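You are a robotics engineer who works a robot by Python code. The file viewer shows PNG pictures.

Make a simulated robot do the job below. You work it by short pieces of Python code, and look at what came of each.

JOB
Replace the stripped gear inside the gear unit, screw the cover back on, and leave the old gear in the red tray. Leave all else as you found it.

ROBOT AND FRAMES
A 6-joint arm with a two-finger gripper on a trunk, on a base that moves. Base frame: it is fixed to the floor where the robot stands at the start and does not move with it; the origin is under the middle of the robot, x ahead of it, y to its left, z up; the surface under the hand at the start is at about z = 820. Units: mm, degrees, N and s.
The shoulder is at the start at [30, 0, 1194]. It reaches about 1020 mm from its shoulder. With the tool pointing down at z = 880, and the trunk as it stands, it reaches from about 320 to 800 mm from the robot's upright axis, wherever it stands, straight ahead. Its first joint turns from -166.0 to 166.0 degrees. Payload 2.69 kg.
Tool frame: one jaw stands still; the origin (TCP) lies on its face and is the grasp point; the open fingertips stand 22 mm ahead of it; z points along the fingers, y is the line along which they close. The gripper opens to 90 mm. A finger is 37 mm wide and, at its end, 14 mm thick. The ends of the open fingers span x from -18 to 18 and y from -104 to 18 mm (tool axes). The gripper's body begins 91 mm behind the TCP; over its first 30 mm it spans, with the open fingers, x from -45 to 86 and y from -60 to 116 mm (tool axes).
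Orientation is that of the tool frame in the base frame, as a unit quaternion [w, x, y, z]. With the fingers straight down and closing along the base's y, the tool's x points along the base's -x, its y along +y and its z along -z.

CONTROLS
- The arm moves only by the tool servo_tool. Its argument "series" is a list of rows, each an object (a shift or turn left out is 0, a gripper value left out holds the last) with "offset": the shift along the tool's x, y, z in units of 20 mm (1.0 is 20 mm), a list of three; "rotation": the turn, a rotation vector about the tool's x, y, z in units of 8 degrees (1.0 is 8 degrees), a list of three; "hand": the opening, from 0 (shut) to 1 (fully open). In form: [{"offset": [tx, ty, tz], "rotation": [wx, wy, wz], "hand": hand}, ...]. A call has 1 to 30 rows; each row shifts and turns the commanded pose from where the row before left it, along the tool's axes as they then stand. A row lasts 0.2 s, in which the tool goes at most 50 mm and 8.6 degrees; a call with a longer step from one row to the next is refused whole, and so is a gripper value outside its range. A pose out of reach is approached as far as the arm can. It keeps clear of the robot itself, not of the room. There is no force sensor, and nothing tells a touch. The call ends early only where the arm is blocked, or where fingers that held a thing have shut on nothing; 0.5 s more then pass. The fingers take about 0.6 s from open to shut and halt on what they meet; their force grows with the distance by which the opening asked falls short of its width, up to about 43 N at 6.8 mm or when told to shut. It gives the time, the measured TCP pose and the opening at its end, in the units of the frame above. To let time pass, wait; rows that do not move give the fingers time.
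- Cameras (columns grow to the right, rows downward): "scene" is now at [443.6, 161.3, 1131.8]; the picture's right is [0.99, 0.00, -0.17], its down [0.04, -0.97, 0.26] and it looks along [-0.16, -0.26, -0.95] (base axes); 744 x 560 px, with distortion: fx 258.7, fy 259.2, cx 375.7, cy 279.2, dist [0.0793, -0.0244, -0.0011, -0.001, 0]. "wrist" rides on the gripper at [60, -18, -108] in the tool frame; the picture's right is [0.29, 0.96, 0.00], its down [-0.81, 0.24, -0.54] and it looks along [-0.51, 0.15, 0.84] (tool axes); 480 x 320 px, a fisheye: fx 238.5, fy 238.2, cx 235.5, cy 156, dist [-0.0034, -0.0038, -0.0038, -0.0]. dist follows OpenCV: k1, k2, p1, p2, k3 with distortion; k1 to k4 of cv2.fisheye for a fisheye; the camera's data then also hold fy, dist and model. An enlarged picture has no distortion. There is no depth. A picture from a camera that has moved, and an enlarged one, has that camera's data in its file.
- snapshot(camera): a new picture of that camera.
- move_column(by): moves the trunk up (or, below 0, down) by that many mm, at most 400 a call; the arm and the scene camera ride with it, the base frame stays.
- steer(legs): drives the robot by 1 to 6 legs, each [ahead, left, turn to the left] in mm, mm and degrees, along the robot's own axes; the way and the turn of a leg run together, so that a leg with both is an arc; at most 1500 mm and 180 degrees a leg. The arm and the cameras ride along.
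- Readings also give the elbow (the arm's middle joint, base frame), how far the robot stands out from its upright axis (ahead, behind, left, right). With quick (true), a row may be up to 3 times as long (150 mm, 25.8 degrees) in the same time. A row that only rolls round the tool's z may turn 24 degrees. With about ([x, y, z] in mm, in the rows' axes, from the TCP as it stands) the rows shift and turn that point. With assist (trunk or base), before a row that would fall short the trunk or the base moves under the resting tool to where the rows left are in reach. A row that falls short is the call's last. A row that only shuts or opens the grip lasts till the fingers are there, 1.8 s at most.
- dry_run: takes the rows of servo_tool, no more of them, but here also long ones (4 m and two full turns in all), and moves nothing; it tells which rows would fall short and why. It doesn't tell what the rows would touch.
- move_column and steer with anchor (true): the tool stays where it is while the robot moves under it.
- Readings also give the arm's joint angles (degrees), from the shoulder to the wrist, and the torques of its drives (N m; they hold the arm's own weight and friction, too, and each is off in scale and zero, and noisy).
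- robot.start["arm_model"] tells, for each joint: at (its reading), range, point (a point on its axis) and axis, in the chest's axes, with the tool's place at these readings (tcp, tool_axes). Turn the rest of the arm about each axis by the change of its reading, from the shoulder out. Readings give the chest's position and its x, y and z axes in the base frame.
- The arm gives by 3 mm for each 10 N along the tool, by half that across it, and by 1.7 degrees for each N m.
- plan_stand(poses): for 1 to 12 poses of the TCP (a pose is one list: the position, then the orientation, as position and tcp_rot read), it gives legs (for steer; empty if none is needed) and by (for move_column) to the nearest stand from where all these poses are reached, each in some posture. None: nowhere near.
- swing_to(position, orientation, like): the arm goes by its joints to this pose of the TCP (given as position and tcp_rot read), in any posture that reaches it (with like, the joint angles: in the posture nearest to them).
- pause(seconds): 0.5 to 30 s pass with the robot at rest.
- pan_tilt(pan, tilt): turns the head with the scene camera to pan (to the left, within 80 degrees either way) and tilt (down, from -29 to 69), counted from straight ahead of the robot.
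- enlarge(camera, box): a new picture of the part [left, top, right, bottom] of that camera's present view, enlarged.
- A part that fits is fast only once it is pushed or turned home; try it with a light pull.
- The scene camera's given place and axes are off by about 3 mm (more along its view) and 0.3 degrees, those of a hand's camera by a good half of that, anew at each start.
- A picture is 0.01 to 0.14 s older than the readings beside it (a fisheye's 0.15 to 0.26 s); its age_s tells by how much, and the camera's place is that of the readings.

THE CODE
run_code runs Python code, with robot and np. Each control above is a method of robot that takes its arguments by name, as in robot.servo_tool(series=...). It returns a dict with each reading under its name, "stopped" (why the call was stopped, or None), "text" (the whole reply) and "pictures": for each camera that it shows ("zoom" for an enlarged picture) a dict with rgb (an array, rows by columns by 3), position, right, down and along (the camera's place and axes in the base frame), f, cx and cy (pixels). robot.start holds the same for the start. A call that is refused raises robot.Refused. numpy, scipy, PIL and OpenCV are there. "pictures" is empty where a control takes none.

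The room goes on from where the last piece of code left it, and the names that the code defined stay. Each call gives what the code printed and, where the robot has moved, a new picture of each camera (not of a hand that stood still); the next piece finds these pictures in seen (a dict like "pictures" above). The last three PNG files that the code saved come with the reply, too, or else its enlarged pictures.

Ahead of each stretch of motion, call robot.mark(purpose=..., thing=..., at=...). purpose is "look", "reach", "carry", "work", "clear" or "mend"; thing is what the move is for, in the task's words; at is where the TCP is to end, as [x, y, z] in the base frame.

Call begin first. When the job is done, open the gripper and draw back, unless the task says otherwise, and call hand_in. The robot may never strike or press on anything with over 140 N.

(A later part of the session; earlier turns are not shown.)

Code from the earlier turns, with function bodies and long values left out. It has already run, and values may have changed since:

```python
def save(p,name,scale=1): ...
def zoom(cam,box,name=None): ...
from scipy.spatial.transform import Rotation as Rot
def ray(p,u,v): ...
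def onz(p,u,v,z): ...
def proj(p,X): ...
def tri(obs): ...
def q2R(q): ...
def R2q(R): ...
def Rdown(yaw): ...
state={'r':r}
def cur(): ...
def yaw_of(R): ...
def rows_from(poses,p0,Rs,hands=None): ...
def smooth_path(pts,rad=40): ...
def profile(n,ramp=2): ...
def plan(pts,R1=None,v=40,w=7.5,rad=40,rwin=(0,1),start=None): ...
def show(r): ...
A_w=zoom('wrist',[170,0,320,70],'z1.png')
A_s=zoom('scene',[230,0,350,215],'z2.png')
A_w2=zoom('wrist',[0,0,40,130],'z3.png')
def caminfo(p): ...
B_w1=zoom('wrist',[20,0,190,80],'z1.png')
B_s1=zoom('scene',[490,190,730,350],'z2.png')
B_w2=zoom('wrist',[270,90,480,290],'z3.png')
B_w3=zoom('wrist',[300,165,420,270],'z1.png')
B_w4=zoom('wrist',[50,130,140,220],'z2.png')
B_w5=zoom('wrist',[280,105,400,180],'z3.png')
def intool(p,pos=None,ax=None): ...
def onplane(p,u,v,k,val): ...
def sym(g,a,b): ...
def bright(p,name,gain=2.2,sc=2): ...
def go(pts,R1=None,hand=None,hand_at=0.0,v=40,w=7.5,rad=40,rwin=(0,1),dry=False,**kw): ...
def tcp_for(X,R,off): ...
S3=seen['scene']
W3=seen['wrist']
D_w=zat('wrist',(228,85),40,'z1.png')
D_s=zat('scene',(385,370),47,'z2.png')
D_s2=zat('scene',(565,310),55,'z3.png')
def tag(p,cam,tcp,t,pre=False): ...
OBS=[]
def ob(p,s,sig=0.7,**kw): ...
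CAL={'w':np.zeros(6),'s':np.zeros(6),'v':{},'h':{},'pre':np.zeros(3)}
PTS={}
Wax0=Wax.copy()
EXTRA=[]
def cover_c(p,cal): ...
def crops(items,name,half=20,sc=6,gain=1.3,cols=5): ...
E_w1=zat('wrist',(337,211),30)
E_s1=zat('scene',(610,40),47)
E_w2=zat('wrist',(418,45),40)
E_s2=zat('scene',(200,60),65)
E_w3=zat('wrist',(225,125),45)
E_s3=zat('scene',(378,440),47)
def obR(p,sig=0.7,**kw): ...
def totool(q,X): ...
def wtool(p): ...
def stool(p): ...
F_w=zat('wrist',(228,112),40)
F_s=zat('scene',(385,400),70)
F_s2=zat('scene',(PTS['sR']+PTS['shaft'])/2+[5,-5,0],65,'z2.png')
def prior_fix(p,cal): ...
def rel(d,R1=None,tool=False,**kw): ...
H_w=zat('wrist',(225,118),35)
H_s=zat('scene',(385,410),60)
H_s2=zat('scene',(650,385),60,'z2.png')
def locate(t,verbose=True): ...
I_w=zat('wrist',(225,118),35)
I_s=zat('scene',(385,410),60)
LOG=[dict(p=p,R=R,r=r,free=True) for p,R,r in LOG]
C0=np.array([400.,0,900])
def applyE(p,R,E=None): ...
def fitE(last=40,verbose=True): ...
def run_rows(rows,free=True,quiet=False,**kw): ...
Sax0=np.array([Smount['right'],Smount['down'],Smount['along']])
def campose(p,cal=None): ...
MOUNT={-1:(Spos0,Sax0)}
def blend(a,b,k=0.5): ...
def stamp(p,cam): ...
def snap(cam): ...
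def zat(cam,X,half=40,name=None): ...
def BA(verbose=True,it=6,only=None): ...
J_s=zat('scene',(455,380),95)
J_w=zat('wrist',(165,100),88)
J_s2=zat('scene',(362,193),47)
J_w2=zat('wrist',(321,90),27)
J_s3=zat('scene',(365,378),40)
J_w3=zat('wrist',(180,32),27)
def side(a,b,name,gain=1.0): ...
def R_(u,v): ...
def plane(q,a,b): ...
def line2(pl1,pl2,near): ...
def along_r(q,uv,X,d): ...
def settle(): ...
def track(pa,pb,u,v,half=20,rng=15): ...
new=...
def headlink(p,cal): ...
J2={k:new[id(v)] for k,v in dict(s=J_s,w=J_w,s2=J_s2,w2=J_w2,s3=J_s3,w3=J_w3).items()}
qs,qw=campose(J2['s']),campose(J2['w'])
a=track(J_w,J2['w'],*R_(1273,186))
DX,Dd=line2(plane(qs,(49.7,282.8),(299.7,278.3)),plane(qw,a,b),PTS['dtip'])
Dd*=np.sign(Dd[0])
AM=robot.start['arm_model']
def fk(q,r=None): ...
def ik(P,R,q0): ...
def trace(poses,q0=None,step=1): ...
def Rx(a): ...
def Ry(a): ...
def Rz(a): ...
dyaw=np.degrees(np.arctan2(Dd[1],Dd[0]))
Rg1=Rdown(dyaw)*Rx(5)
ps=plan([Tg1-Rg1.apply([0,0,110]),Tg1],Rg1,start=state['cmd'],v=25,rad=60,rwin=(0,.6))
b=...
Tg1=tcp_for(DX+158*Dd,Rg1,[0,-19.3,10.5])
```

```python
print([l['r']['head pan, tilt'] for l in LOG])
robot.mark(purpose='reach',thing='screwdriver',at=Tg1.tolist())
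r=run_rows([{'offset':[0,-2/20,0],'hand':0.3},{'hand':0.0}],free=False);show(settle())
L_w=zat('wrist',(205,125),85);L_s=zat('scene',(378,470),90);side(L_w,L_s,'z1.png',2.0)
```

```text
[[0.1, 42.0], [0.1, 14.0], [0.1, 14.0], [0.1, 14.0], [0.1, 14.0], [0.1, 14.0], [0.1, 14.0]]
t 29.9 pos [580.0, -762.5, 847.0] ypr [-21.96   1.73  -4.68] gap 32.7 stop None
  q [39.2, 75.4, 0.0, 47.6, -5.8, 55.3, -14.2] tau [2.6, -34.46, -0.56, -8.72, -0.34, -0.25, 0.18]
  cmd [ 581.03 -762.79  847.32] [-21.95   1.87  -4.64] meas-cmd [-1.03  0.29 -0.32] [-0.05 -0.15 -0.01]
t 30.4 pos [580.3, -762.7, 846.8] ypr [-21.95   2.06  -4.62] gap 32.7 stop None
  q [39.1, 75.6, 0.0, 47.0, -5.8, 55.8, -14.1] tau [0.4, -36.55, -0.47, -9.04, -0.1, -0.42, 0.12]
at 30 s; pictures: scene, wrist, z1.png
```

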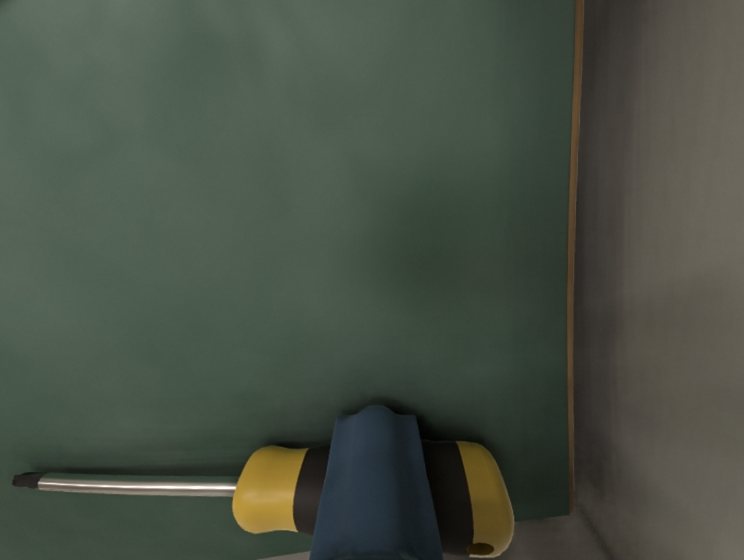

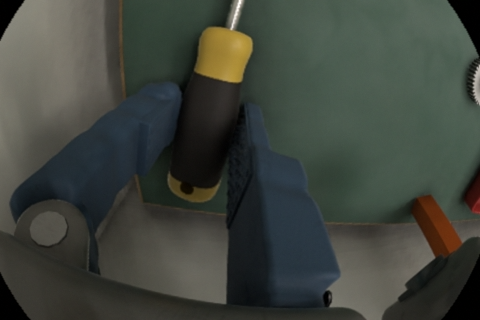

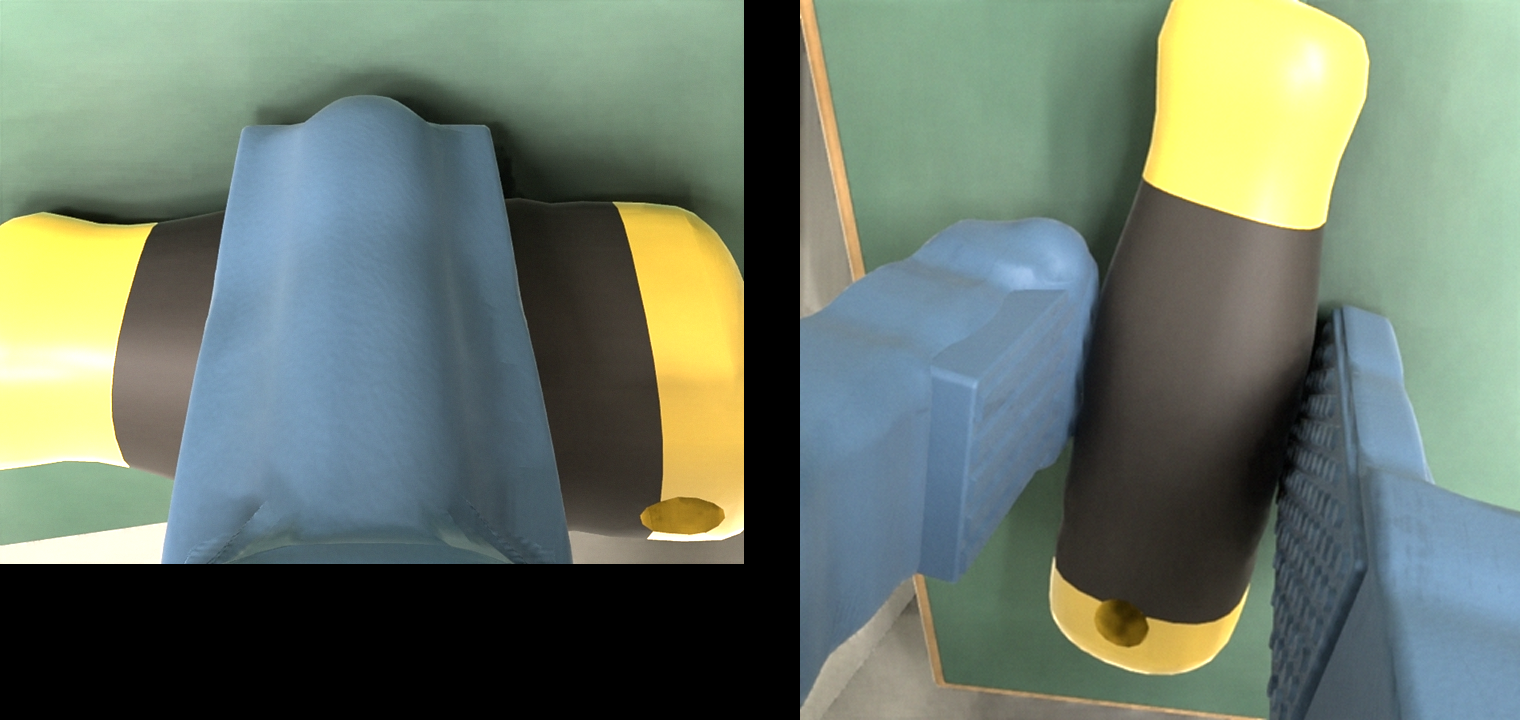

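```python
DRIVER_HOME=(state['cmd'][0].copy(),state['cmd'][1])
for k in('cam','tcp','raw','t','head','est'): S3[k]=D_s[k];W3[k]=D_w[k]
q=campose(S3);e=np.array([onz(q,*uv,821) for uv in[(234,477),(330,447),(700,335)]]);print(e)
ed=(e[0]-e[2]);ed/=np.linalg.norm(ed);EDGE=(e[1],ed);print(np.degrees(np.arctan2(-ed[0],ed[1])))
def plan(pts,R1=None,v=40,w=7.5,rad=40,rwin=(0,1),start=None):
    p0,Rs=start if start else cur()
    R1=Rs if R1 is None else R1
    P,s=smooth_path([p0]+list(pts),rad);L=s[-1]
    if isinstance(R1,tuple):   # (target, spin about the vertical in degrees): takes the long way round
        R1,spin=R1
    else: spin=0
    rv=(Rs.inv()*Rz(-spin)*R1).as_rotvec(degrees=True);ang=np.hypot(np.linalg.norm(rv),spin) if spin==0 else np.linalg.norm(rv)*.5+abs(spin)
    for n in range(1,400):
        f=profile(n);d=np.diff(np.r_[0,f]).max()
        if d*L<=v and d*ang/(rwin[1]-rwin[0])<=w: break
    poses=[]
    for x in f:
        pn=np.array([np.interp(x*L,s,P[:,k]) for k in range(3)]) if L>1e-6 else P[-1]
        y=np.clip((x-rwin[0])/(rwin[1]-rwin[0]),0,1)
        poses.append((pn,Rz(spin*y)*Rs*Rot.from_rotvec(rv*y,degrees=True)))
    return poses
b=-10.
Pe=e[1]+ed*(205-e[1][1])/ed[1];nb=Rz(b).apply([1,0,0]);print('edge point',Pe)
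spin=180+b-dyaw
Rp1=Rz(spin)*DRIVER_HOME[1]
Tp1=Pe+7*nb+Rp1.apply([0,16.4,0]);Tp1[2]=DRIVER_HOME[0][2];print(Tp1)
p,R=state['cmd']
way=[p+[-8,8,90],[520,-690,1040],[440,-250,1030],Tp1+[0,0,150],Tp1+[0,0,35]]
ps=plan(way,(Rp1,spin),start=state['cmd'],v=49,w=8.4,rad=[50,120,200,100],rwin=(0.14,0.96));print(len(ps));trace(ps,step=4)
go(way,(Rp1,spin),v=49,w=8.4,rad=[50,120,200,100],rwin=(0.14,0.96),dry=True)
```

```text
[[ 343.17  306.02  821.  ]
 [ 324.8   213.16  821.  ]
 [ 273.27 -100.24  821.  ]]
-9.762806445758656
edge point [323.39 205.   821.  ]
[327.45 187.7  847.32]
31
0 [ 580. -762.  858.] [ 39.  75.   0.  47.  -6.  56. -14.] wrist [ 588. -743. 1095.] elbow [ 326. -529. 1261.] 
4 [ 544. -719.  993.] [ 38.  53.   0.  70.  -6.  55. -13.] wrist [ 552. -700. 1230.] elbow [ 289. -492. 1403.] 
8 [ 499. -573. 1037.] [ 30.  34.   0. 100.  -6.  43. -35.] wrist [ 495. -553. 1274.] elbow [ 240. -405. 1508.] 
12 [ 469. -411. 1034.] [ 15.  24.   0. 119.  -5.  32. -53.] wrist [ 455. -395. 1271.] elbow [ 210. -329. 1548.] 
16 [ 436. -249. 1027.] [ -5.  19.   0. 129.  -4.  27. -66.] wrist [ 416. -244. 1265.] elbow [ 188. -262. 1563.] 
20 [ 398.  -89. 1018.] [-27.  21.   0. 129.  -2.  25. -79.] wrist [ 379.  -95. 1255.] elbow [ 179. -195. 1558.] 
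24 [ 358.   71. 1006.] [-45.  28.   0. 118.   0.  29. -95.] wrist [ 344.   55. 1243.] elbow [ 175. -115. 1533.] 
28 [328. 186. 919.] [ -55.   44.    0.  105.    4.   26. -119.] wrist [ 324.  166. 1156.] elbow [ 195.  -20. 1457.] 
30 [327. 188. 882.] [ -55.   49.    0.  104.    5.   23. -119.] wrist [ 324.  167. 1119.] elbow [ 205.   -4. 1433.] 
31 every row is in reach
at 30 s; pictures: scene, wrist
```

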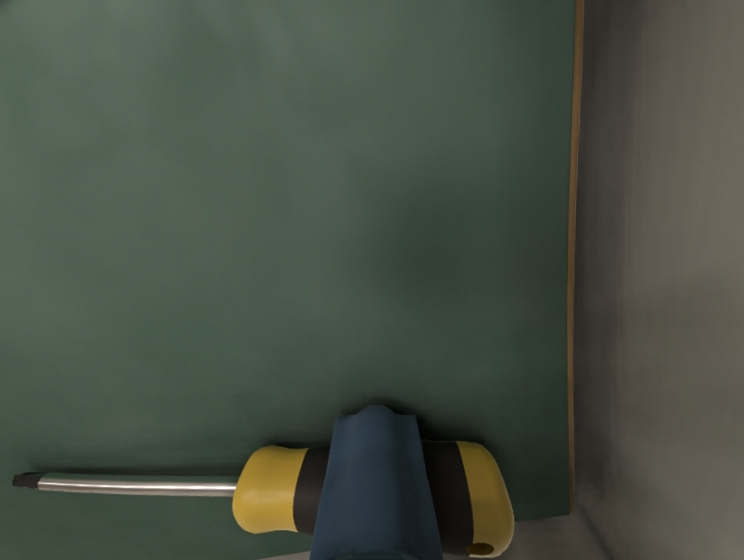

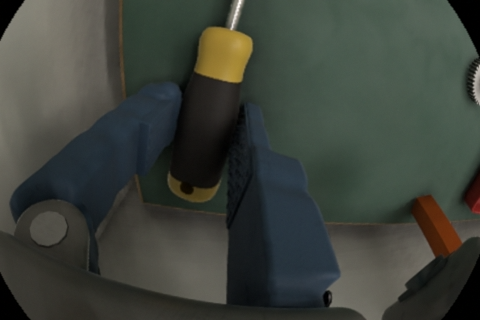

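```python
Pe=e[1]+ed*(213-e[1][1])/ed[1]
Tp1=Pe+7*nb+Rp1.apply([0,16.4,0]);Tp1[2]=DRIVER_HOME[0][2]
way=[p+[-8,8,90],[520,-690,1035],[440,-250,1020],Tp1+[0,0,135],Tp1+[0,0,30]]
print(len(plan(way,(Rp1,spin),start=state['cmd'],v=49.8,w=8.5,rad=[50,120,200,100],rwin=(0.13,0.97))))
robot.mark(purpose='carry',thing='screwdriver',at=Tp1.tolist())
r=go(way,(Rp1,spin),v=49.8,w=8.5,rad=[50,120,200,100],rwin=(0.13,0.97));show(settle())
M_w=zat('wrist',(205,125),85);M_s=zat('scene',(378,470),90);side(M_w,M_s,'z1.png',1.5)
```

```text
30
t 37.5 pos [325.6, 197.0, 878.3] ypr [170.03  -0.54   4.9 ] gap 32.7 stop None
  q [-55.5, 48.9, 0.0, 103.4, 5.8, 23.3, -119.9] tau [1.38, -28.98, -0.32, -6.17, 0.07, -0.39, 0.06]
  cmd [328.83 195.7  877.32] [170.04  -0.87   4.92] meas-cmd [-3.23  1.3   0.98] [-0.02  0.32  0.02]
t 38.0 pos [325.8, 197.2, 878.4] ypr [169.91  -0.43   4.91] gap 32.7 stop None
  q [-55.5, 48.9, 0.0, 103.4, 5.8, 23.4, -119.9] tau [1.6, -28.15, -0.5, -6.02, -0.03, -0.4, 0.18]
at 38 s; pictures: scene, wrist, z1.png
```

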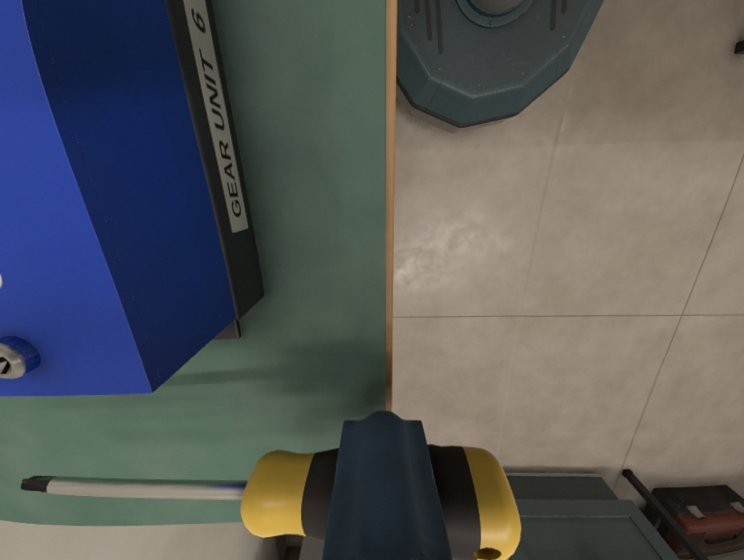

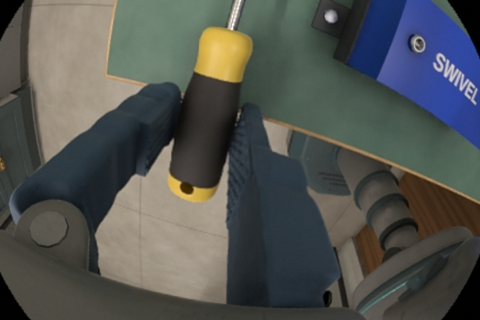

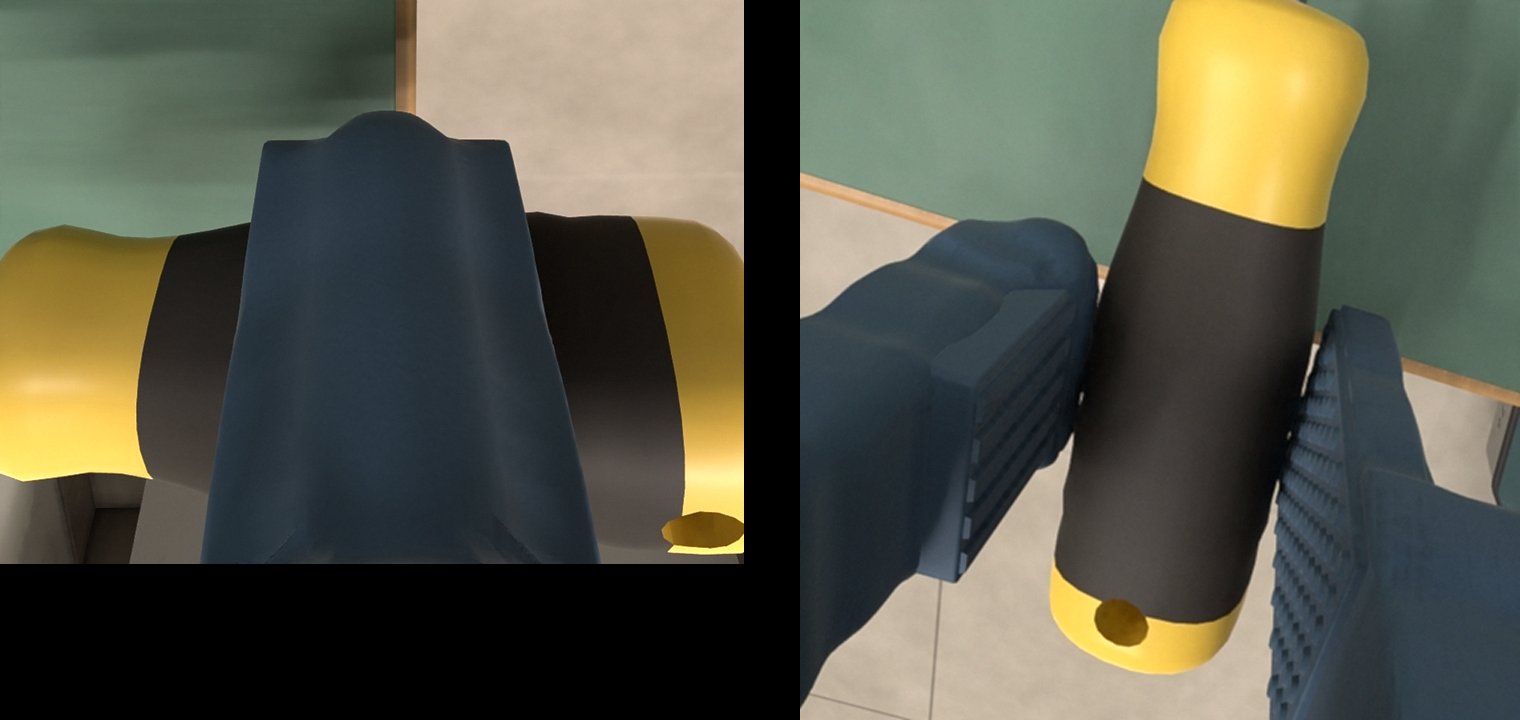

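```python
def mounts(ps):
    for p in ps:
        P,R=p['tcp'];ax=R.inv().apply([p['right'],p['down'],p['along']])
        ref=Sax0 if p['cam']=='scene' else Wax0
        print(p['t'],p['cam'],R.inv().apply(p['position']-P),'rot(tool axes)',Rot.from_matrix(ax.T@ref).as_rotvec(degrees=True))
mounts([D_s,F_s,H_s,I_s,J_s,J2['s'],L_s,M_s]);mounts([D_w,F_w,H_w,I_w,J_w,J2['w'],L_w,M_w])
print(state['r']['text'])
S5=snap('scene');W5=snap('wrist')
M_w2=zat('wrist',(385,45),48);M_s2=zat('scene',(90,360),70);side(M_w2,M_s2,'z1.png',1.3)
M_s3=zat('scene',(378,440),47);print(track(E_s3,M_s3,138,179,rng=70),track(E_s3,M_s3,601,179,rng=70),track(E_s3,M_s3,372,135,half=70,rng=60))
```

```text
17.6 scene [  0.05  92.79 -69.25] rot(tool axes) [-0.18  0.13 -0.18]
18.8 scene [  0.33  92.29 -69.95] rot(tool axes) [-0.17  0.03 -0.18]
19.6 scene [  1.31  92.77 -70.55] rot(tool axes) [-0.19  0.05 -0.15]
20.7 scene [  1.38  92.75 -70.65] rot(tool axes) [-0.26 -0.01 -0.13]
26.0 scene [ -1.45  92.65 -69.16] rot(tool axes) [-0.28  0.06 -0.11]
26.5 scene [ -1.45  92.65 -69.26] rot(tool axes) [-0.3   0.06 -0.12]
30.4 scene [ -0.67  93.12 -69.18] rot(tool axes) [-0.31 -0.05 -0.13]
38.0 scene [  1.51  93.41 -69.16] rot(tool axes) [-0.32  0.12 -0.24]
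17.6 wrist [  57.58  -16.5  -109.9 ] rot(tool axes) [-0.14  0.16 -0.02]
18.8 wrist [  59.74  -17.97 -109.91] rot(tool axes) [-0.08  0.    0.  ]
19.6 wrist [  58.53  -16.46 -111.4 ] rot(tool axes) [-0.   -0.09  0.1 ]
20.7 wrist [  59.22  -16.29 -111.22] rot(tool axes) [-0.13 -0.15  0.01]
26.0 wrist [  57.78  -19.28 -109.28] rot(tool axes) [-0.11 -0.08  0.08]
26.5 wrist [  57.78  -19.28 -109.28] rot(tool axes) [-0.13 -0.08  0.07]
30.4 wrist [  58.58  -19.34 -109.03] rot(tool axes) [-0.12 -0.15  0.11]
38.0 wrist [  62.25  -16.25 -110.19] rot(tool axes) [-0.12  0.06  0.01]
time_s: 38.0
position: [325.8, 197.2, 878.4]
tcp_rot: [-0.043, 0.995, -0.088, 0.0]
finger_gap: 32.7
joint angles: [-55.5, 48.9, 0.0, 103.4, 5.8, 23.4, -119.9]
joint torques: [1.6, -28.15, -0.5, -6.02, -0.03, -0.4, 0.18]
elbow: [202.6, 3.2, 1428.9]
trunk travel left (down, up): [-262.0, 278.0]
robot x, y, heading: [-14.7, -272.6, -0.4]
stands out: [428.0, 270.0, 524.0, 270.0]
chest position: [-13.3, -267.2, 1193.4]
chest axes: [[1.0, -0.0044, -0.0022], [0.0044, 1.0, -0.0027], [0.0022, 0.0027, 1.0]]
head pan, tilt: [0.1, 14.0]
(np.float64(168.824367582798), np.float64(173.31672805547714)) (np.float64(631.6580828726292), np.float64(173.8784143552184)) (np.float64(385.3108041584492), np.float64(132.5094524025917))
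at 38 s; pictures: z1.png
```

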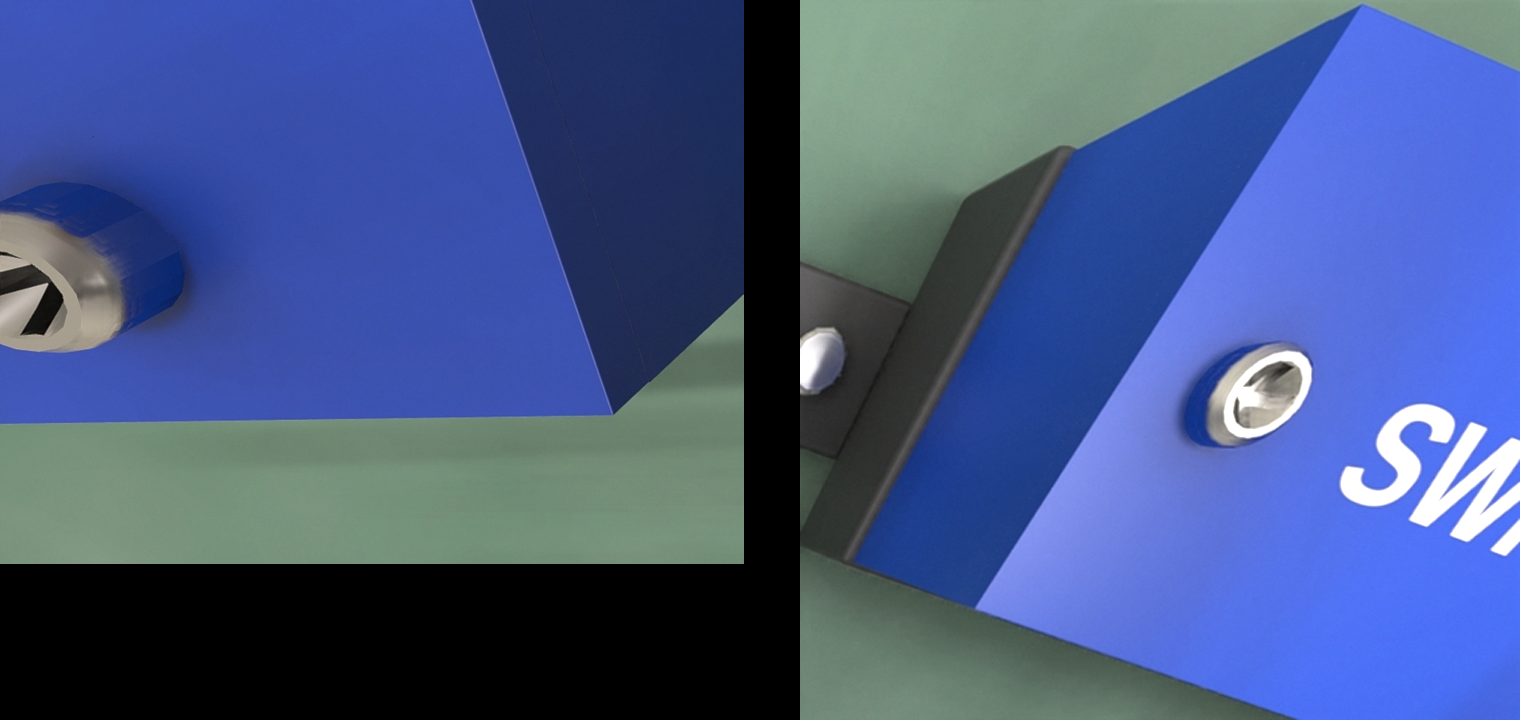

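```python
Wpos0=np.array([60.,-18,-108])
sp=[D_s,F_s,H_s,I_s,J_s,J2['s'],L_s,M_s]
Spos0=np.mean([p['tcp'][1].inv().apply(p['position']-p['tcp'][0]) for p in sp],0)
A_=np.mean([p['tcp'][1].inv().apply([p['right'],p['down'],p['along']]) for p in sp],0);U,_,Vt=np.linalg.svd(A_);Sax0=U@Vt
MOUNT={-1:(Spos0,Sax0)};print(Spos0,Sax0)
for p in [D_s,D_s2,E_s1,E_s2,E_s3,S3]: p['head']=-1
P,R=A_s['tcp'];MOUNT[-3]=(R.inv().apply(A_s['position']-P),R.inv().apply([A_s['right'],A_s['down'],A_s['along']]))
for p in [A_s,B_s1,A_w,A_w2,B_w1,B_w2,B_w3,B_w4,B_w5]: p['head']=-3;p['est']=p['tcp']
def campose(p,cal=None):
    cal=cal or CAL
    P,R=p['est'];d=cal['v'].get(p['t'],np.zeros(6))
    P2=P+d[:3];R2=Rot.from_rotvec(d[3:],degrees=True)*R
    if p.get('pre'):
        Q=Rz(cal['pre'][2]);c=np.array([430,-290,0]);P2=Q.apply(P2-c)+c+[cal['pre'][0],cal['pre'][1],0];R2=Q*R2
    q={k:p[k] for k in ('f','cx','cy','fy','dist','model','rgb') if k in p};q['P']=P2;q['R']=R2
    if p['cam']=='wrist':
        pos=Wpos0+cal['w'][:3];ax=Rot.from_rotvec(cal['w'][3:],degrees=True).apply(Wax0)
        q['position']=P2+R2.apply(pos);q['right'],q['down'],q['along']=R2.apply(ax)
    else:
        pos,ax=MOUNT[p['head']];e=cal['h'].get(p['head'],np.zeros(6))
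        pos=pos+e[:3];ax=Rot.from_rotvec(e[3:],degrees=True).apply(ax)
        q['position']=P2+R2.apply(pos)+cal['s'][:3];q['right'],q['down'],q['along']=(Rot.from_rotvec(cal['s'][3:],degrees=True)*R2).apply(ax)
    return q
def world(q,n,pts=None):
    X=(pts or PTS)[n];return q['P']+q['R'].apply(X) if n.startswith('T_') else X
def BA(verbose=True,it=6,only=None):
    cnt={}
    for o in OBS: cnt[o[1]]=cnt.get(o[1],0)+1
    names=sorted(n for n in cnt if cnt[n]>1);use=[o for o in OBS if cnt[o[1]]>1]
    ts=sorted({o[0]['t'] for o in use});hs=sorted({o[0]['head'] for o in use if o[0]['cam']=='scene'})
    for n in names:
        if n not in PTS: PTS[n]=tri([(campose(o[0]),o[2],o[3]) for o in use if o[1]==n])[0]
    groups={}
    for o in use: groups.setdefault(id(o[0]),[]).append(o)
    def unpack(x):
        cal={'w':x[:6],'s':x[6:12],'pre':x[12:15]};i=15
        cal['v']={t:x[i+6*k:i+6*k+6] for k,t in enumerate(ts)};i+=6*len(ts)
        cal['h']={t:x[i+6*k:i+6*k+6] for k,t in enumerate(hs)};i+=6*len(hs)
        return cal,{n:x[i+3*k:i+3*k+3] for k,n in enumerate(names)}
    def res(x):
        cal,pts=unpack(x);out=[]
        for g in groups.values():
            q=campose(g[0][0],cal);uv=np.atleast_2d(proj(q,[world(q,o[1],pts) for o in g]))
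            out.append(((uv-[[o[2],o[3]] for o in g])/np.array([[o[4]] for o in g])).ravel())
        out+= [cal['w']/[.5,.5,.6,.2,.2,.25],cal['s']/[3,3,5,.3,.3,.3],cal['pre']/[1,1,.15]]
        out+=[cal['v'][t]/[.6,.6,.6,.12,.12,.12] for t in ts]+[cal['h'][t]/[.6,.6,.6,.12,.12,.12] for t in hs]
        for f in EXTRA: out.append(np.atleast_1d(f(pts,cal)))
        return np.concatenate(out)
    x=np.concatenate([CAL['w'],CAL['s'],CAL['pre']]+[CAL['v'].get(t,np.zeros(6)) for t in ts]+[CAL['h'].get(t,np.zeros(6)) for t in hs]+[PTS[n] for n in names])
    for k in range(it):
        f=res(x);J=np.array([(res(x+e*1e-4)-f)/1e-4 for e in np.eye(len(x))]).T
        wt=np.ones(len(f)) if k==0 else (1+(f/2.5)**2)**-.25
        dx=np.linalg.lstsq(J*wt[:,None],-f*wt,rcond=None)[0];x=x+dx
        if k>0 and np.abs(dx).max()<0.03: break
    f=res(x);cal,pts=unpack(x)
    for k in('v','h'): CAL[k].update(cal.pop(k))
    CAL.update(cal);PTS.update(pts)
    cs,ps=unpack(np.sqrt(np.diag(np.linalg.pinv(J.T@J))))
    if verbose:
        print('chi2',f@f,'n',len(f)-len(x));print('w',CAL['w'],cs['w']);print('s',CAL['s'],'h',CAL['h'].get(state['head']))
        for n in names:
            if only is None or n in only: print(n,pts[n],ps[n])
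        for t in ts[-3:]: print('view',t,CAL['v'][t])
        i=0
        for g in groups.values():
            for o in g:
                if np.abs(f[i:i+2]).max()>2.5: print('big',o[1],o[0]['t'],o[0]['cam'],f[i:i+2])
                i+=2
CAL={'w':np.zeros(6),'s':np.zeros(6),'v':{},'h':{},'pre':np.zeros(3)}
EXTRA[:]=[cover_c,lambda p,c:(p['T_f1']*[-1,1,1]-p['T_f2'])/0.1]
PTS['T_f1']=np.array([16.5,9,22.]);PTS['T_f2']=np.array([-16.5,9,22.])
OBS[:]=[o for o in OBS if not (o[0]['t']==4.9 and o[0]['cam']=='wrist') and o[1] not in('tcorner','dhole')]
for p in [M_w,M_s,M_w2,M_s2,M_s3,S5,W5,L_w,L_s]+list(J2.values())+[D_w,D_s,D_s2,E_w1,E_s1,E_w2,E_s2,E_w3,E_s3,F_s,F_s2,H_s,H_s2]: p['est']=p['tcp']
def conv(pa,pb,u,v): return (u-pa['cx'])/pa['f']*pb['f']+pb['cx'],(v-pa['cy'])/pa['f']*pb['f']+pb['cy']
ob(E_s3,1,T_f1=(138,179),T_f2=(600,179));ob(M_s3,1,T_f1=(168.8,173.3),T_f2=(630.7,173.9));obR(E_w3,2,T_f1=(1427,221))
ob(L_s,1,T_f1=(243.5,126),T_f2=(487.5,125.5));ob(J2['s'],1,T_f1=(26.5,394.5),T_f2=(255,393.5))
ob(M_s2,1,1.5,cLN=(613,414.5));obR(M_w2,1,cLN=(976,608),cLF=(1362,4),sL=(1268,394))
BA(only=['sL','sR','cLF','spare','dtip','T_f1','T_f2','shaft'])
q=campose(W5);print('edge in tool',[totool(q,onz(q,*uv,820)) for uv in[(106,76),(300,128)]])
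q=campose(M_s);print('edge in tool',totool(q,onz(q,416,100,820)),onz(q,416,100,820))
q=campose(M_w);X,d=line2(plane(campose(M_s),(416,100),(417,0)),plane(q,R_(800,186),R_(1519,406)),Pe);print(X,d)
```

```text
[  0.13  92.8  -69.64] [[-1.   -0.    0.  ]
 [-0.   -0.97 -0.24]
 [ 0.   -0.24  0.97]]
chi2 69.02389975590548 n 78
w [-1.1   0.26 -0.08 -0.3  -0.15  0.22] [0.27 0.36 0.51 0.09 0.08 0.12]
s [ 1.01 -1.48  1.3  -0.06  0.01 -0.15] h [ 0.99 -0.29  0.6   0.11  0.    0.06]
T_f1 [16.19  9.54 22.68] [0.08 0.35 0.67]
T_f2 [-16.18   9.51  22.64] [0.08 0.36 0.67]
cLF [425.95 127.69 884.11] [0.36 0.34 0.74]
dtip [ 428.13 -722.05  824.06] [0.85 0.95 1.56]
sL [398.06 120.09 888.19] [0.37 0.34 0.74]
sR [377.9    0.27 888.19] [0.5  0.48 0.74]
shaft [383.48  34.18 895.39] [0.46 0.41 0.74]
spare [ 543.06 -568.45  835.35] [0.71 0.78 1.23]
view 26.5 [ 0.08 -0.04  0.05  0.   -0.01 -0.01]
view 30.4 [ 0. -0. -0. -0. -0.  0.]
view 38.0 [ 0.16 -0.25 -1.44  0.04  0.01 -0.01]
big T_f1 26.5 scene [-3.79 -1.27]
edge in tool [array([  -3.79, -107.8 ,   66.55]), array([-0.98, 52.1 , 52.67])]
edge in tool [ -6.35 -13.9   58.43] [322.59 216.74 820.  ]
[321.58 213.52 813.78] [ 0.17  0.99 -0.  ]
at 38 s; pictures: none, as the robot has not moved
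```

```python
def resync(n=2):
    # local fit of E: the last free readings only
    L=[l for l in LOG if l['free']][-n:]
    Q=Rot.from_rotvec(np.mean([(q2R(l['r']['tcp_rot'])*l['R'].inv()).as_rotvec() for l in L],0))
    t=np.mean([np.array(l['r']['position'])-(Q.apply(l['p']-C0)+C0) for l in L],0)
    state['E']=(t,Q);state['cmd']=applyE(*state['raw'])
resync()
T=state['cmd'][0]+4*nb;T[2]=846.8
robot.mark(purpose='carry',thing='screwdriver',at=T.tolist())
r=go(T,Rp1,v=12,free=False)
EDGE_TOP=(T.copy(),Rp1)
robot.mark(purpose='clear',thing='screwdriver',at=T.tolist())
r=run_rows([{'hand':32/90},{'offset':[0,3/20,0],'hand':42/90}]);show(settle())
N_w=zat('wrist',(205,125),85);N_s=zat('scene',(378,470),90);side(N_w,N_s,'z1.png',1.5)
```

```text
t 39.1 pos [331.0, 195.0, 846.0] ypr [170.06  -1.25   5.07] gap 32.7 stop None
  q [-55.3, 52.7, 0.0, 102.3, 5.3, 20.2, -119.9] tau [1.15, -29.53, 0.18, -5.37, -0.06, -0.28, 0.15]
  cmd [329.64 196.41 846.8 ] [170.04  -0.87   4.92] meas-cmd [ 1.36 -1.41 -0.8 ] [ 0.15 -0.38 -0.01]
t 40.0 pos [330.5, 192.0, 845.6] ypr [170.06  -1.24   4.96] gap 42.0 stop None
  q [-55.2, 52.6, 0.0, 102.7, 5.5, 19.9, -120.2] tau [1.18, -28.08, -0.18, -5.99, -0.15, -0.3, 0.23]
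  cmd [329.12 193.46 846.54] [170.04  -0.87   4.92] meas-cmd [ 1.38 -1.46 -0.94] [ 0.03 -0.37 -0.01]
t 40.5 pos [330.5, 191.9, 845.7] ypr [170.06  -1.24   4.96] gap 42.0 stop None
  q [-55.2, 52.6, 0.0, 102.7, 5.4, 19.9, -120.1] tau [1.27, -28.1, -0.39, -5.3, -0.06, -0.23, 0.19]
at 41 s; pictures: scene, wrist, z1.png
```

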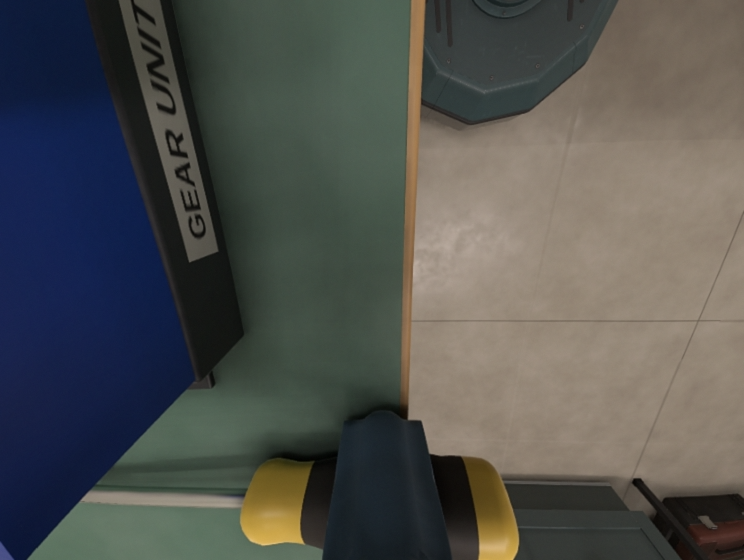

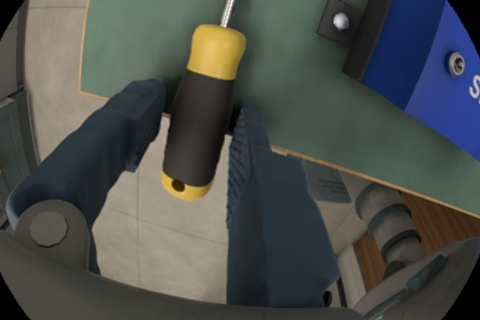

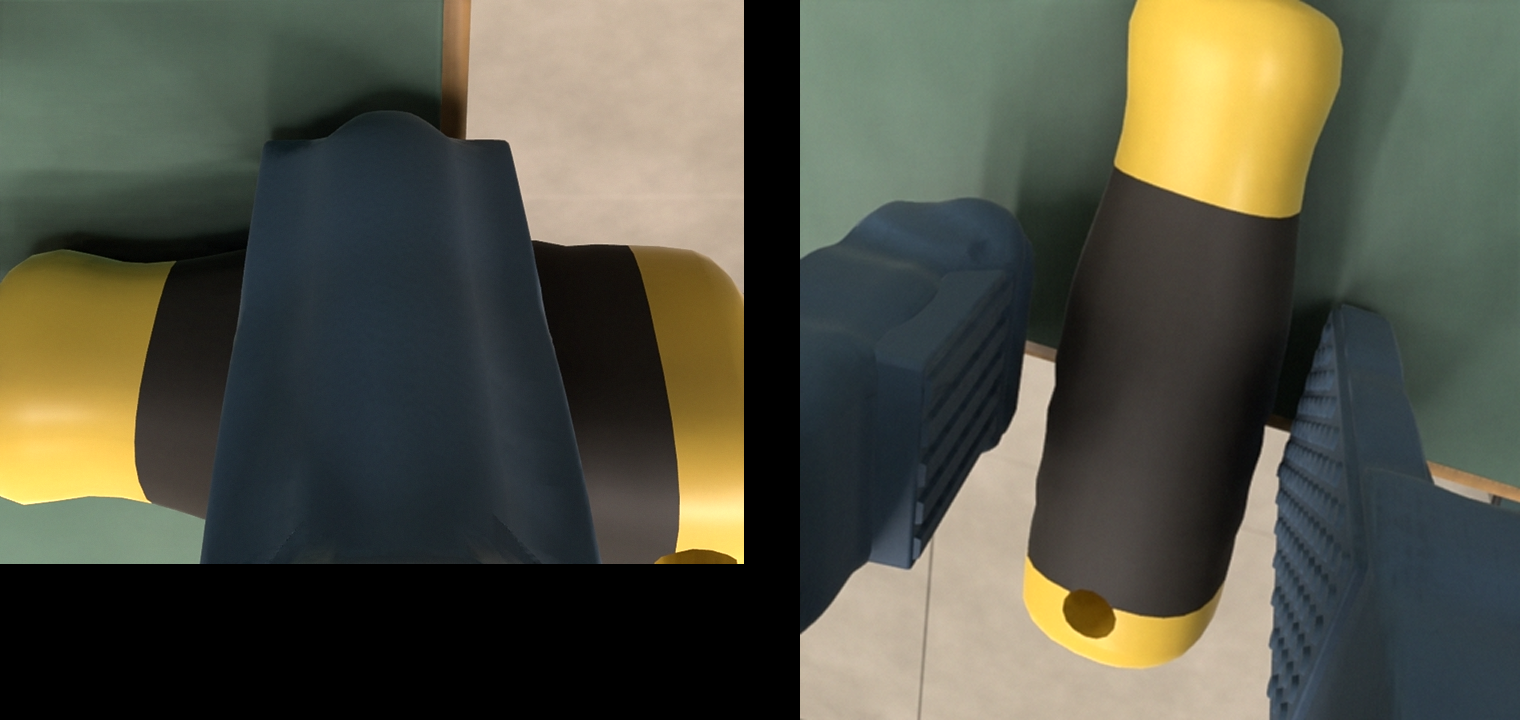

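```python
N_w2=zat('wrist',(232,20),45);N_s2=zat('scene',(170,498),62);side(N_w2,N_s2,'z1.png',1.5)
```

```text
at 41 s; pictures: z1.png
```

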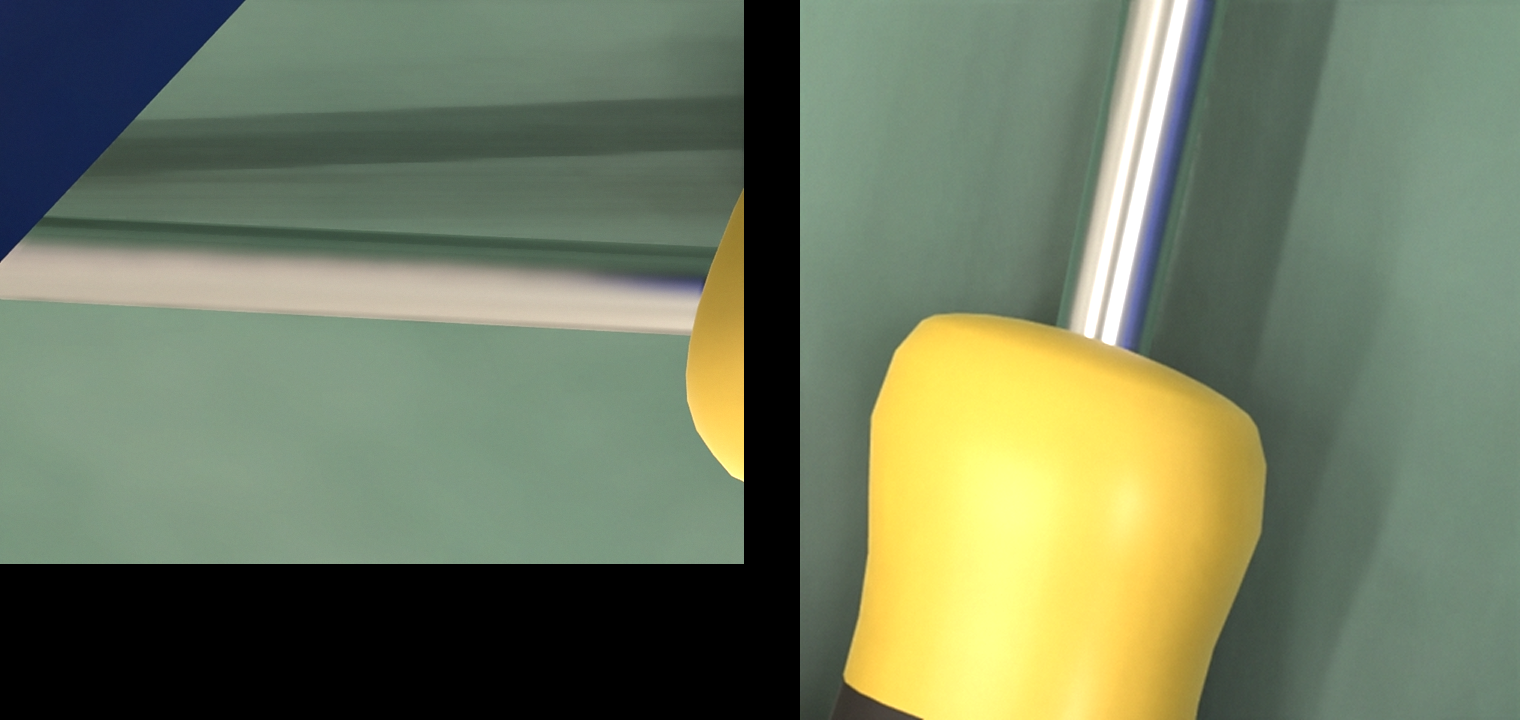

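```python
for p in (N_w2,N_s2,N_w,N_s): p['est']=p['tcp']
qs,qw=campose(N_s2),campose(N_w2)
X,d=line2(plane(qs,(50,259),(690,291)),plane(qw,R_(1173,2),R_(1107.5,330)),qw['P']);d*=np.sign(d[0])
print(X,d,np.degrees(np.arctan2(d[1],d[0])),np.degrees(np.arcsin(d[2])),totool(qw,X))
def Rline(d):
    z=d/np.linalg.norm(d);x=np.array([0,0,1.])-z*z[2];x/=np.linalg.norm(x);return Rot.from_matrix(np.array([x,np.cross(z,x),z]).T)
resync()
Rh=Rline(d);Th=tcp_for(X-17*d,Rh,[-3.5,-20,0]);Tpre=Th-62*d
p,R=state['cmd']
way=[p+[0,0,60],p+[0,0,60]-70*nb,Tpre]
ps=plan(way,Rh,start=state['cmd'],v=25,w=8.3,rad=[30,45],rwin=(0.1,1));print(len(ps));trace(ps,step=2)
# clearance of fingertip corners from the handle axis and the table
for P_,R_x in ps[::2]:
    c=P_+R_x.apply([[18,0,23],[-18,0,23],[18,-44,25],[-18,-44,25]]);rel_=Rh.inv().apply(c-X);print(np.round(rel_).tolist())
go(way,Rh,v=25,w=8.3,rad=[30,45],rwin=(0.1,1),dry=True)
```

```text
[332.57 212.79 834.73] [ 0.99 -0.13 -0.06] -7.603882874599814 -3.691798474198281 [ -1.66 -19.88  12.77]
14
0 [330. 192. 849.] [ -55.   52.    0.  103.    6.   20. -121.] wrist [ 325.  171. 1086.] elbow [ 214.   15. 1410.] 
2 [330. 192. 873.] [ -57.   49.    0.  105.  -11.   19. -103.] wrist [ 302.  176. 1109.] elbow [ 195.   11. 1430.] 
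4 [322. 193. 899.] [-65.  46.   0. 110. -59.  24. -51.] wrist [ 230.  191. 1119.] elbow [ 150.   23. 1446.] 
6 [295. 198. 906.] [-75.  49.   0. 112. -77.  39. -26.] wrist [ 146.  208. 1091.] elbow [ 103.   52. 1431.] 
8 [269. 202. 895.] [-83.  56.   0. 109. -81.  56. -15.] wrist [  76.  223. 1032.] elbow [  59.   90. 1384.] 
10 [257. 204. 870.] [-88.  68.   0. 101. -82.  72. -10.] wrist [ 33. 231. 947.] elbow [  29.  123. 1308.] 
12 [253. 203. 847.] [-90.  79.   0.  92. -82.  85.  -9.] wrist [ 18. 235. 871.] elbow [  17.  138. 1235.] 
13 [252. 203. 843.] [-90.  80.   0.  91. -82.  87.  -9.] wrist [ 17. 235. 859.] elbow [  16.  139. 1223.] 
[[-7.0, 20.0, 19.0], [-9.0, 18.0, -16.0], [-5.0, -24.0, 21.0], [-7.0, -26.0, -15.0]]
[[19.0, 20.0, 20.0], [12.0, 18.0, -15.0], [20.0, -24.0, 22.0], [14.0, -26.0, -14.0]]
[[51.0, 20.0, 14.0], [35.0, 18.0, -18.0], [53.0, -24.0, 16.0], [37.0, -26.0, -17.0]]
[[64.0, 19.0, -11.0], [39.0, 18.0, -38.0], [65.0, -25.0, -10.0], [40.0, -26.0, -36.0]]
[[60.0, 19.0, -36.0], [29.0, 18.0, -55.0], [61.0, -25.0, -35.0], [30.0, -26.0, -53.0]]
[[42.0, 19.0, -49.0], [7.0, 19.0, -59.0], [42.0, -25.0, -48.0], [7.0, -25.0, -57.0]]
[[24.0, 20.0, -55.0], [-12.0, 20.0, -56.0], [24.0, -24.0, -53.0], [-12.0, -24.0, -54.0]]
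14 every row is in reach
at 41 s; pictures: scene, wrist
```

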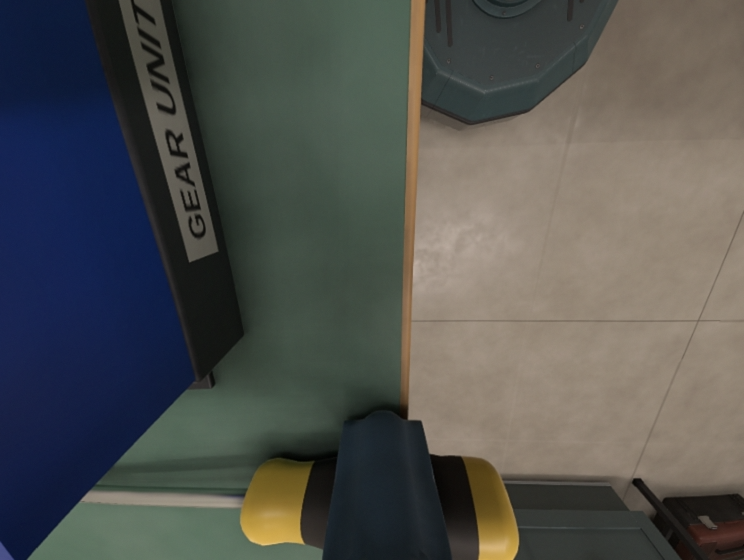

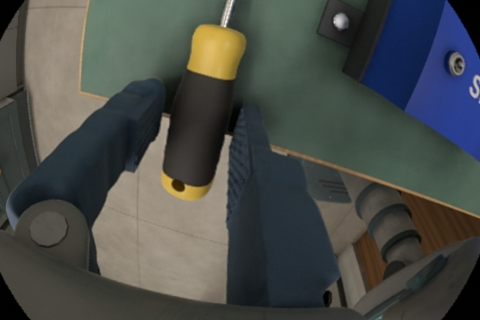

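```python
robot.mark(purpose='reach',thing='screwdriver (end-on grip, needed to turn it)',at=Th.tolist())
r=go(way,Rh,v=20,w=7,rad=[30,45],rwin=(0.12,1),hand=45);show(settle())
def stamp(p,cam):
    p['cam']=cam;p['tcp']=cur();p['raw']=state['raw'];p['t']=state['r']['time_s'];p['head']=state['head'];p['est']=cur();return p
O_w=zat('wrist',X+50*d,70);O_s=zat('scene',X+50*d,110);side(O_w,O_s,'z1.png',1.5)
```

```text
t 44.5 pos [252.7, 204.6, 842.0] ypr [116.4  -81.66 -63.27] gap 45.1 stop None
  q [-90.1, 80.3, 0.0, 90.8, -82.2, 87.5, -8.6] tau [1.87, -28.46, -0.87, -2.99, -0.3, 1.3, 0.14]
  cmd [252.01 203.37 843.31] [115.75 -81.55 -64.01] meas-cmd [ 0.69  1.23 -1.31] [0.09 0.04 0.13]
t 45.0 pos [252.7, 204.6, 842.0] ypr [116.91 -81.8  -62.77] gap 45.1 stop None
  q [-90.1, 80.2, 0.0, 90.9, -82.2, 87.5, -8.6] tau [0.87, -28.85, -0.34, -1.93, -0.35, 1.38, 0.15]
at 45 s; pictures: scene, wrist, z1.png
```

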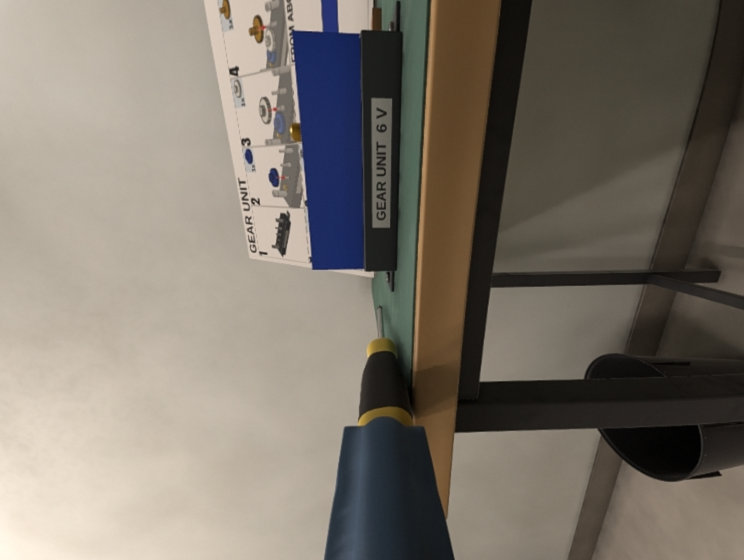

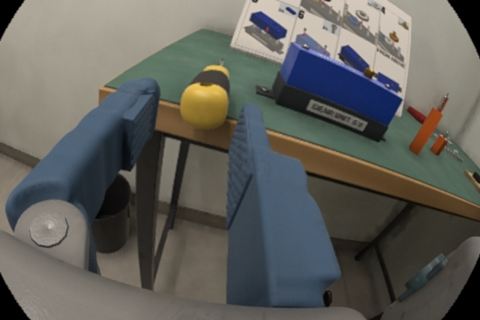

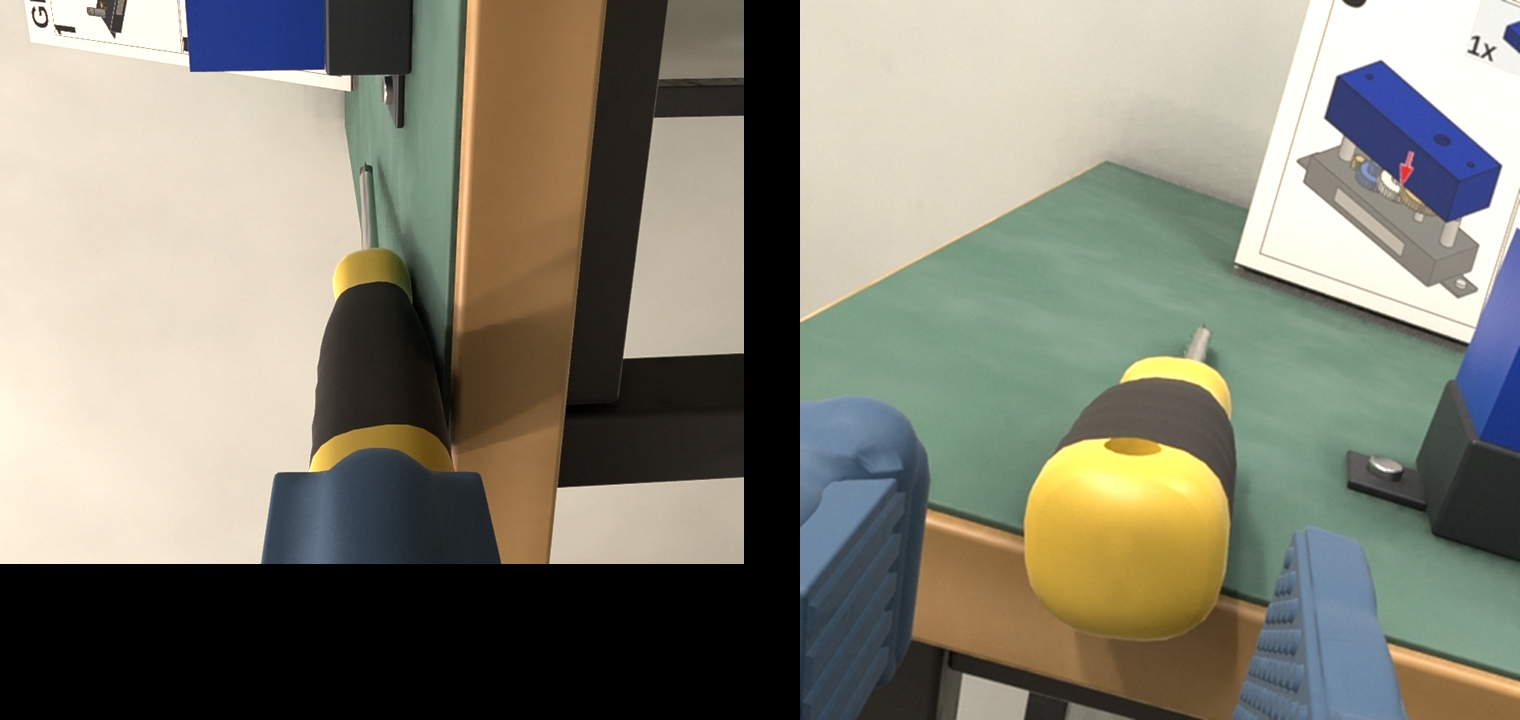

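```python
O_w2=zat('wrist',(335,85),70);O_s2=zat('scene',(300,150),135);side(O_w2,O_s2,'z1.png',1.1)
O_s3=zat('scene',(262,85),70);save(np.rot90(O_s3['rgb'],-1).copy(),'z2.png',1.6)
O_s4=zat('scene',(275,205),55);save(np.rot90(O_s4['rgb'],-1).copy(),'z3.png',1.6)
```

```text
at 45 s; pictures: z1.png, z2.png, z3.png
```

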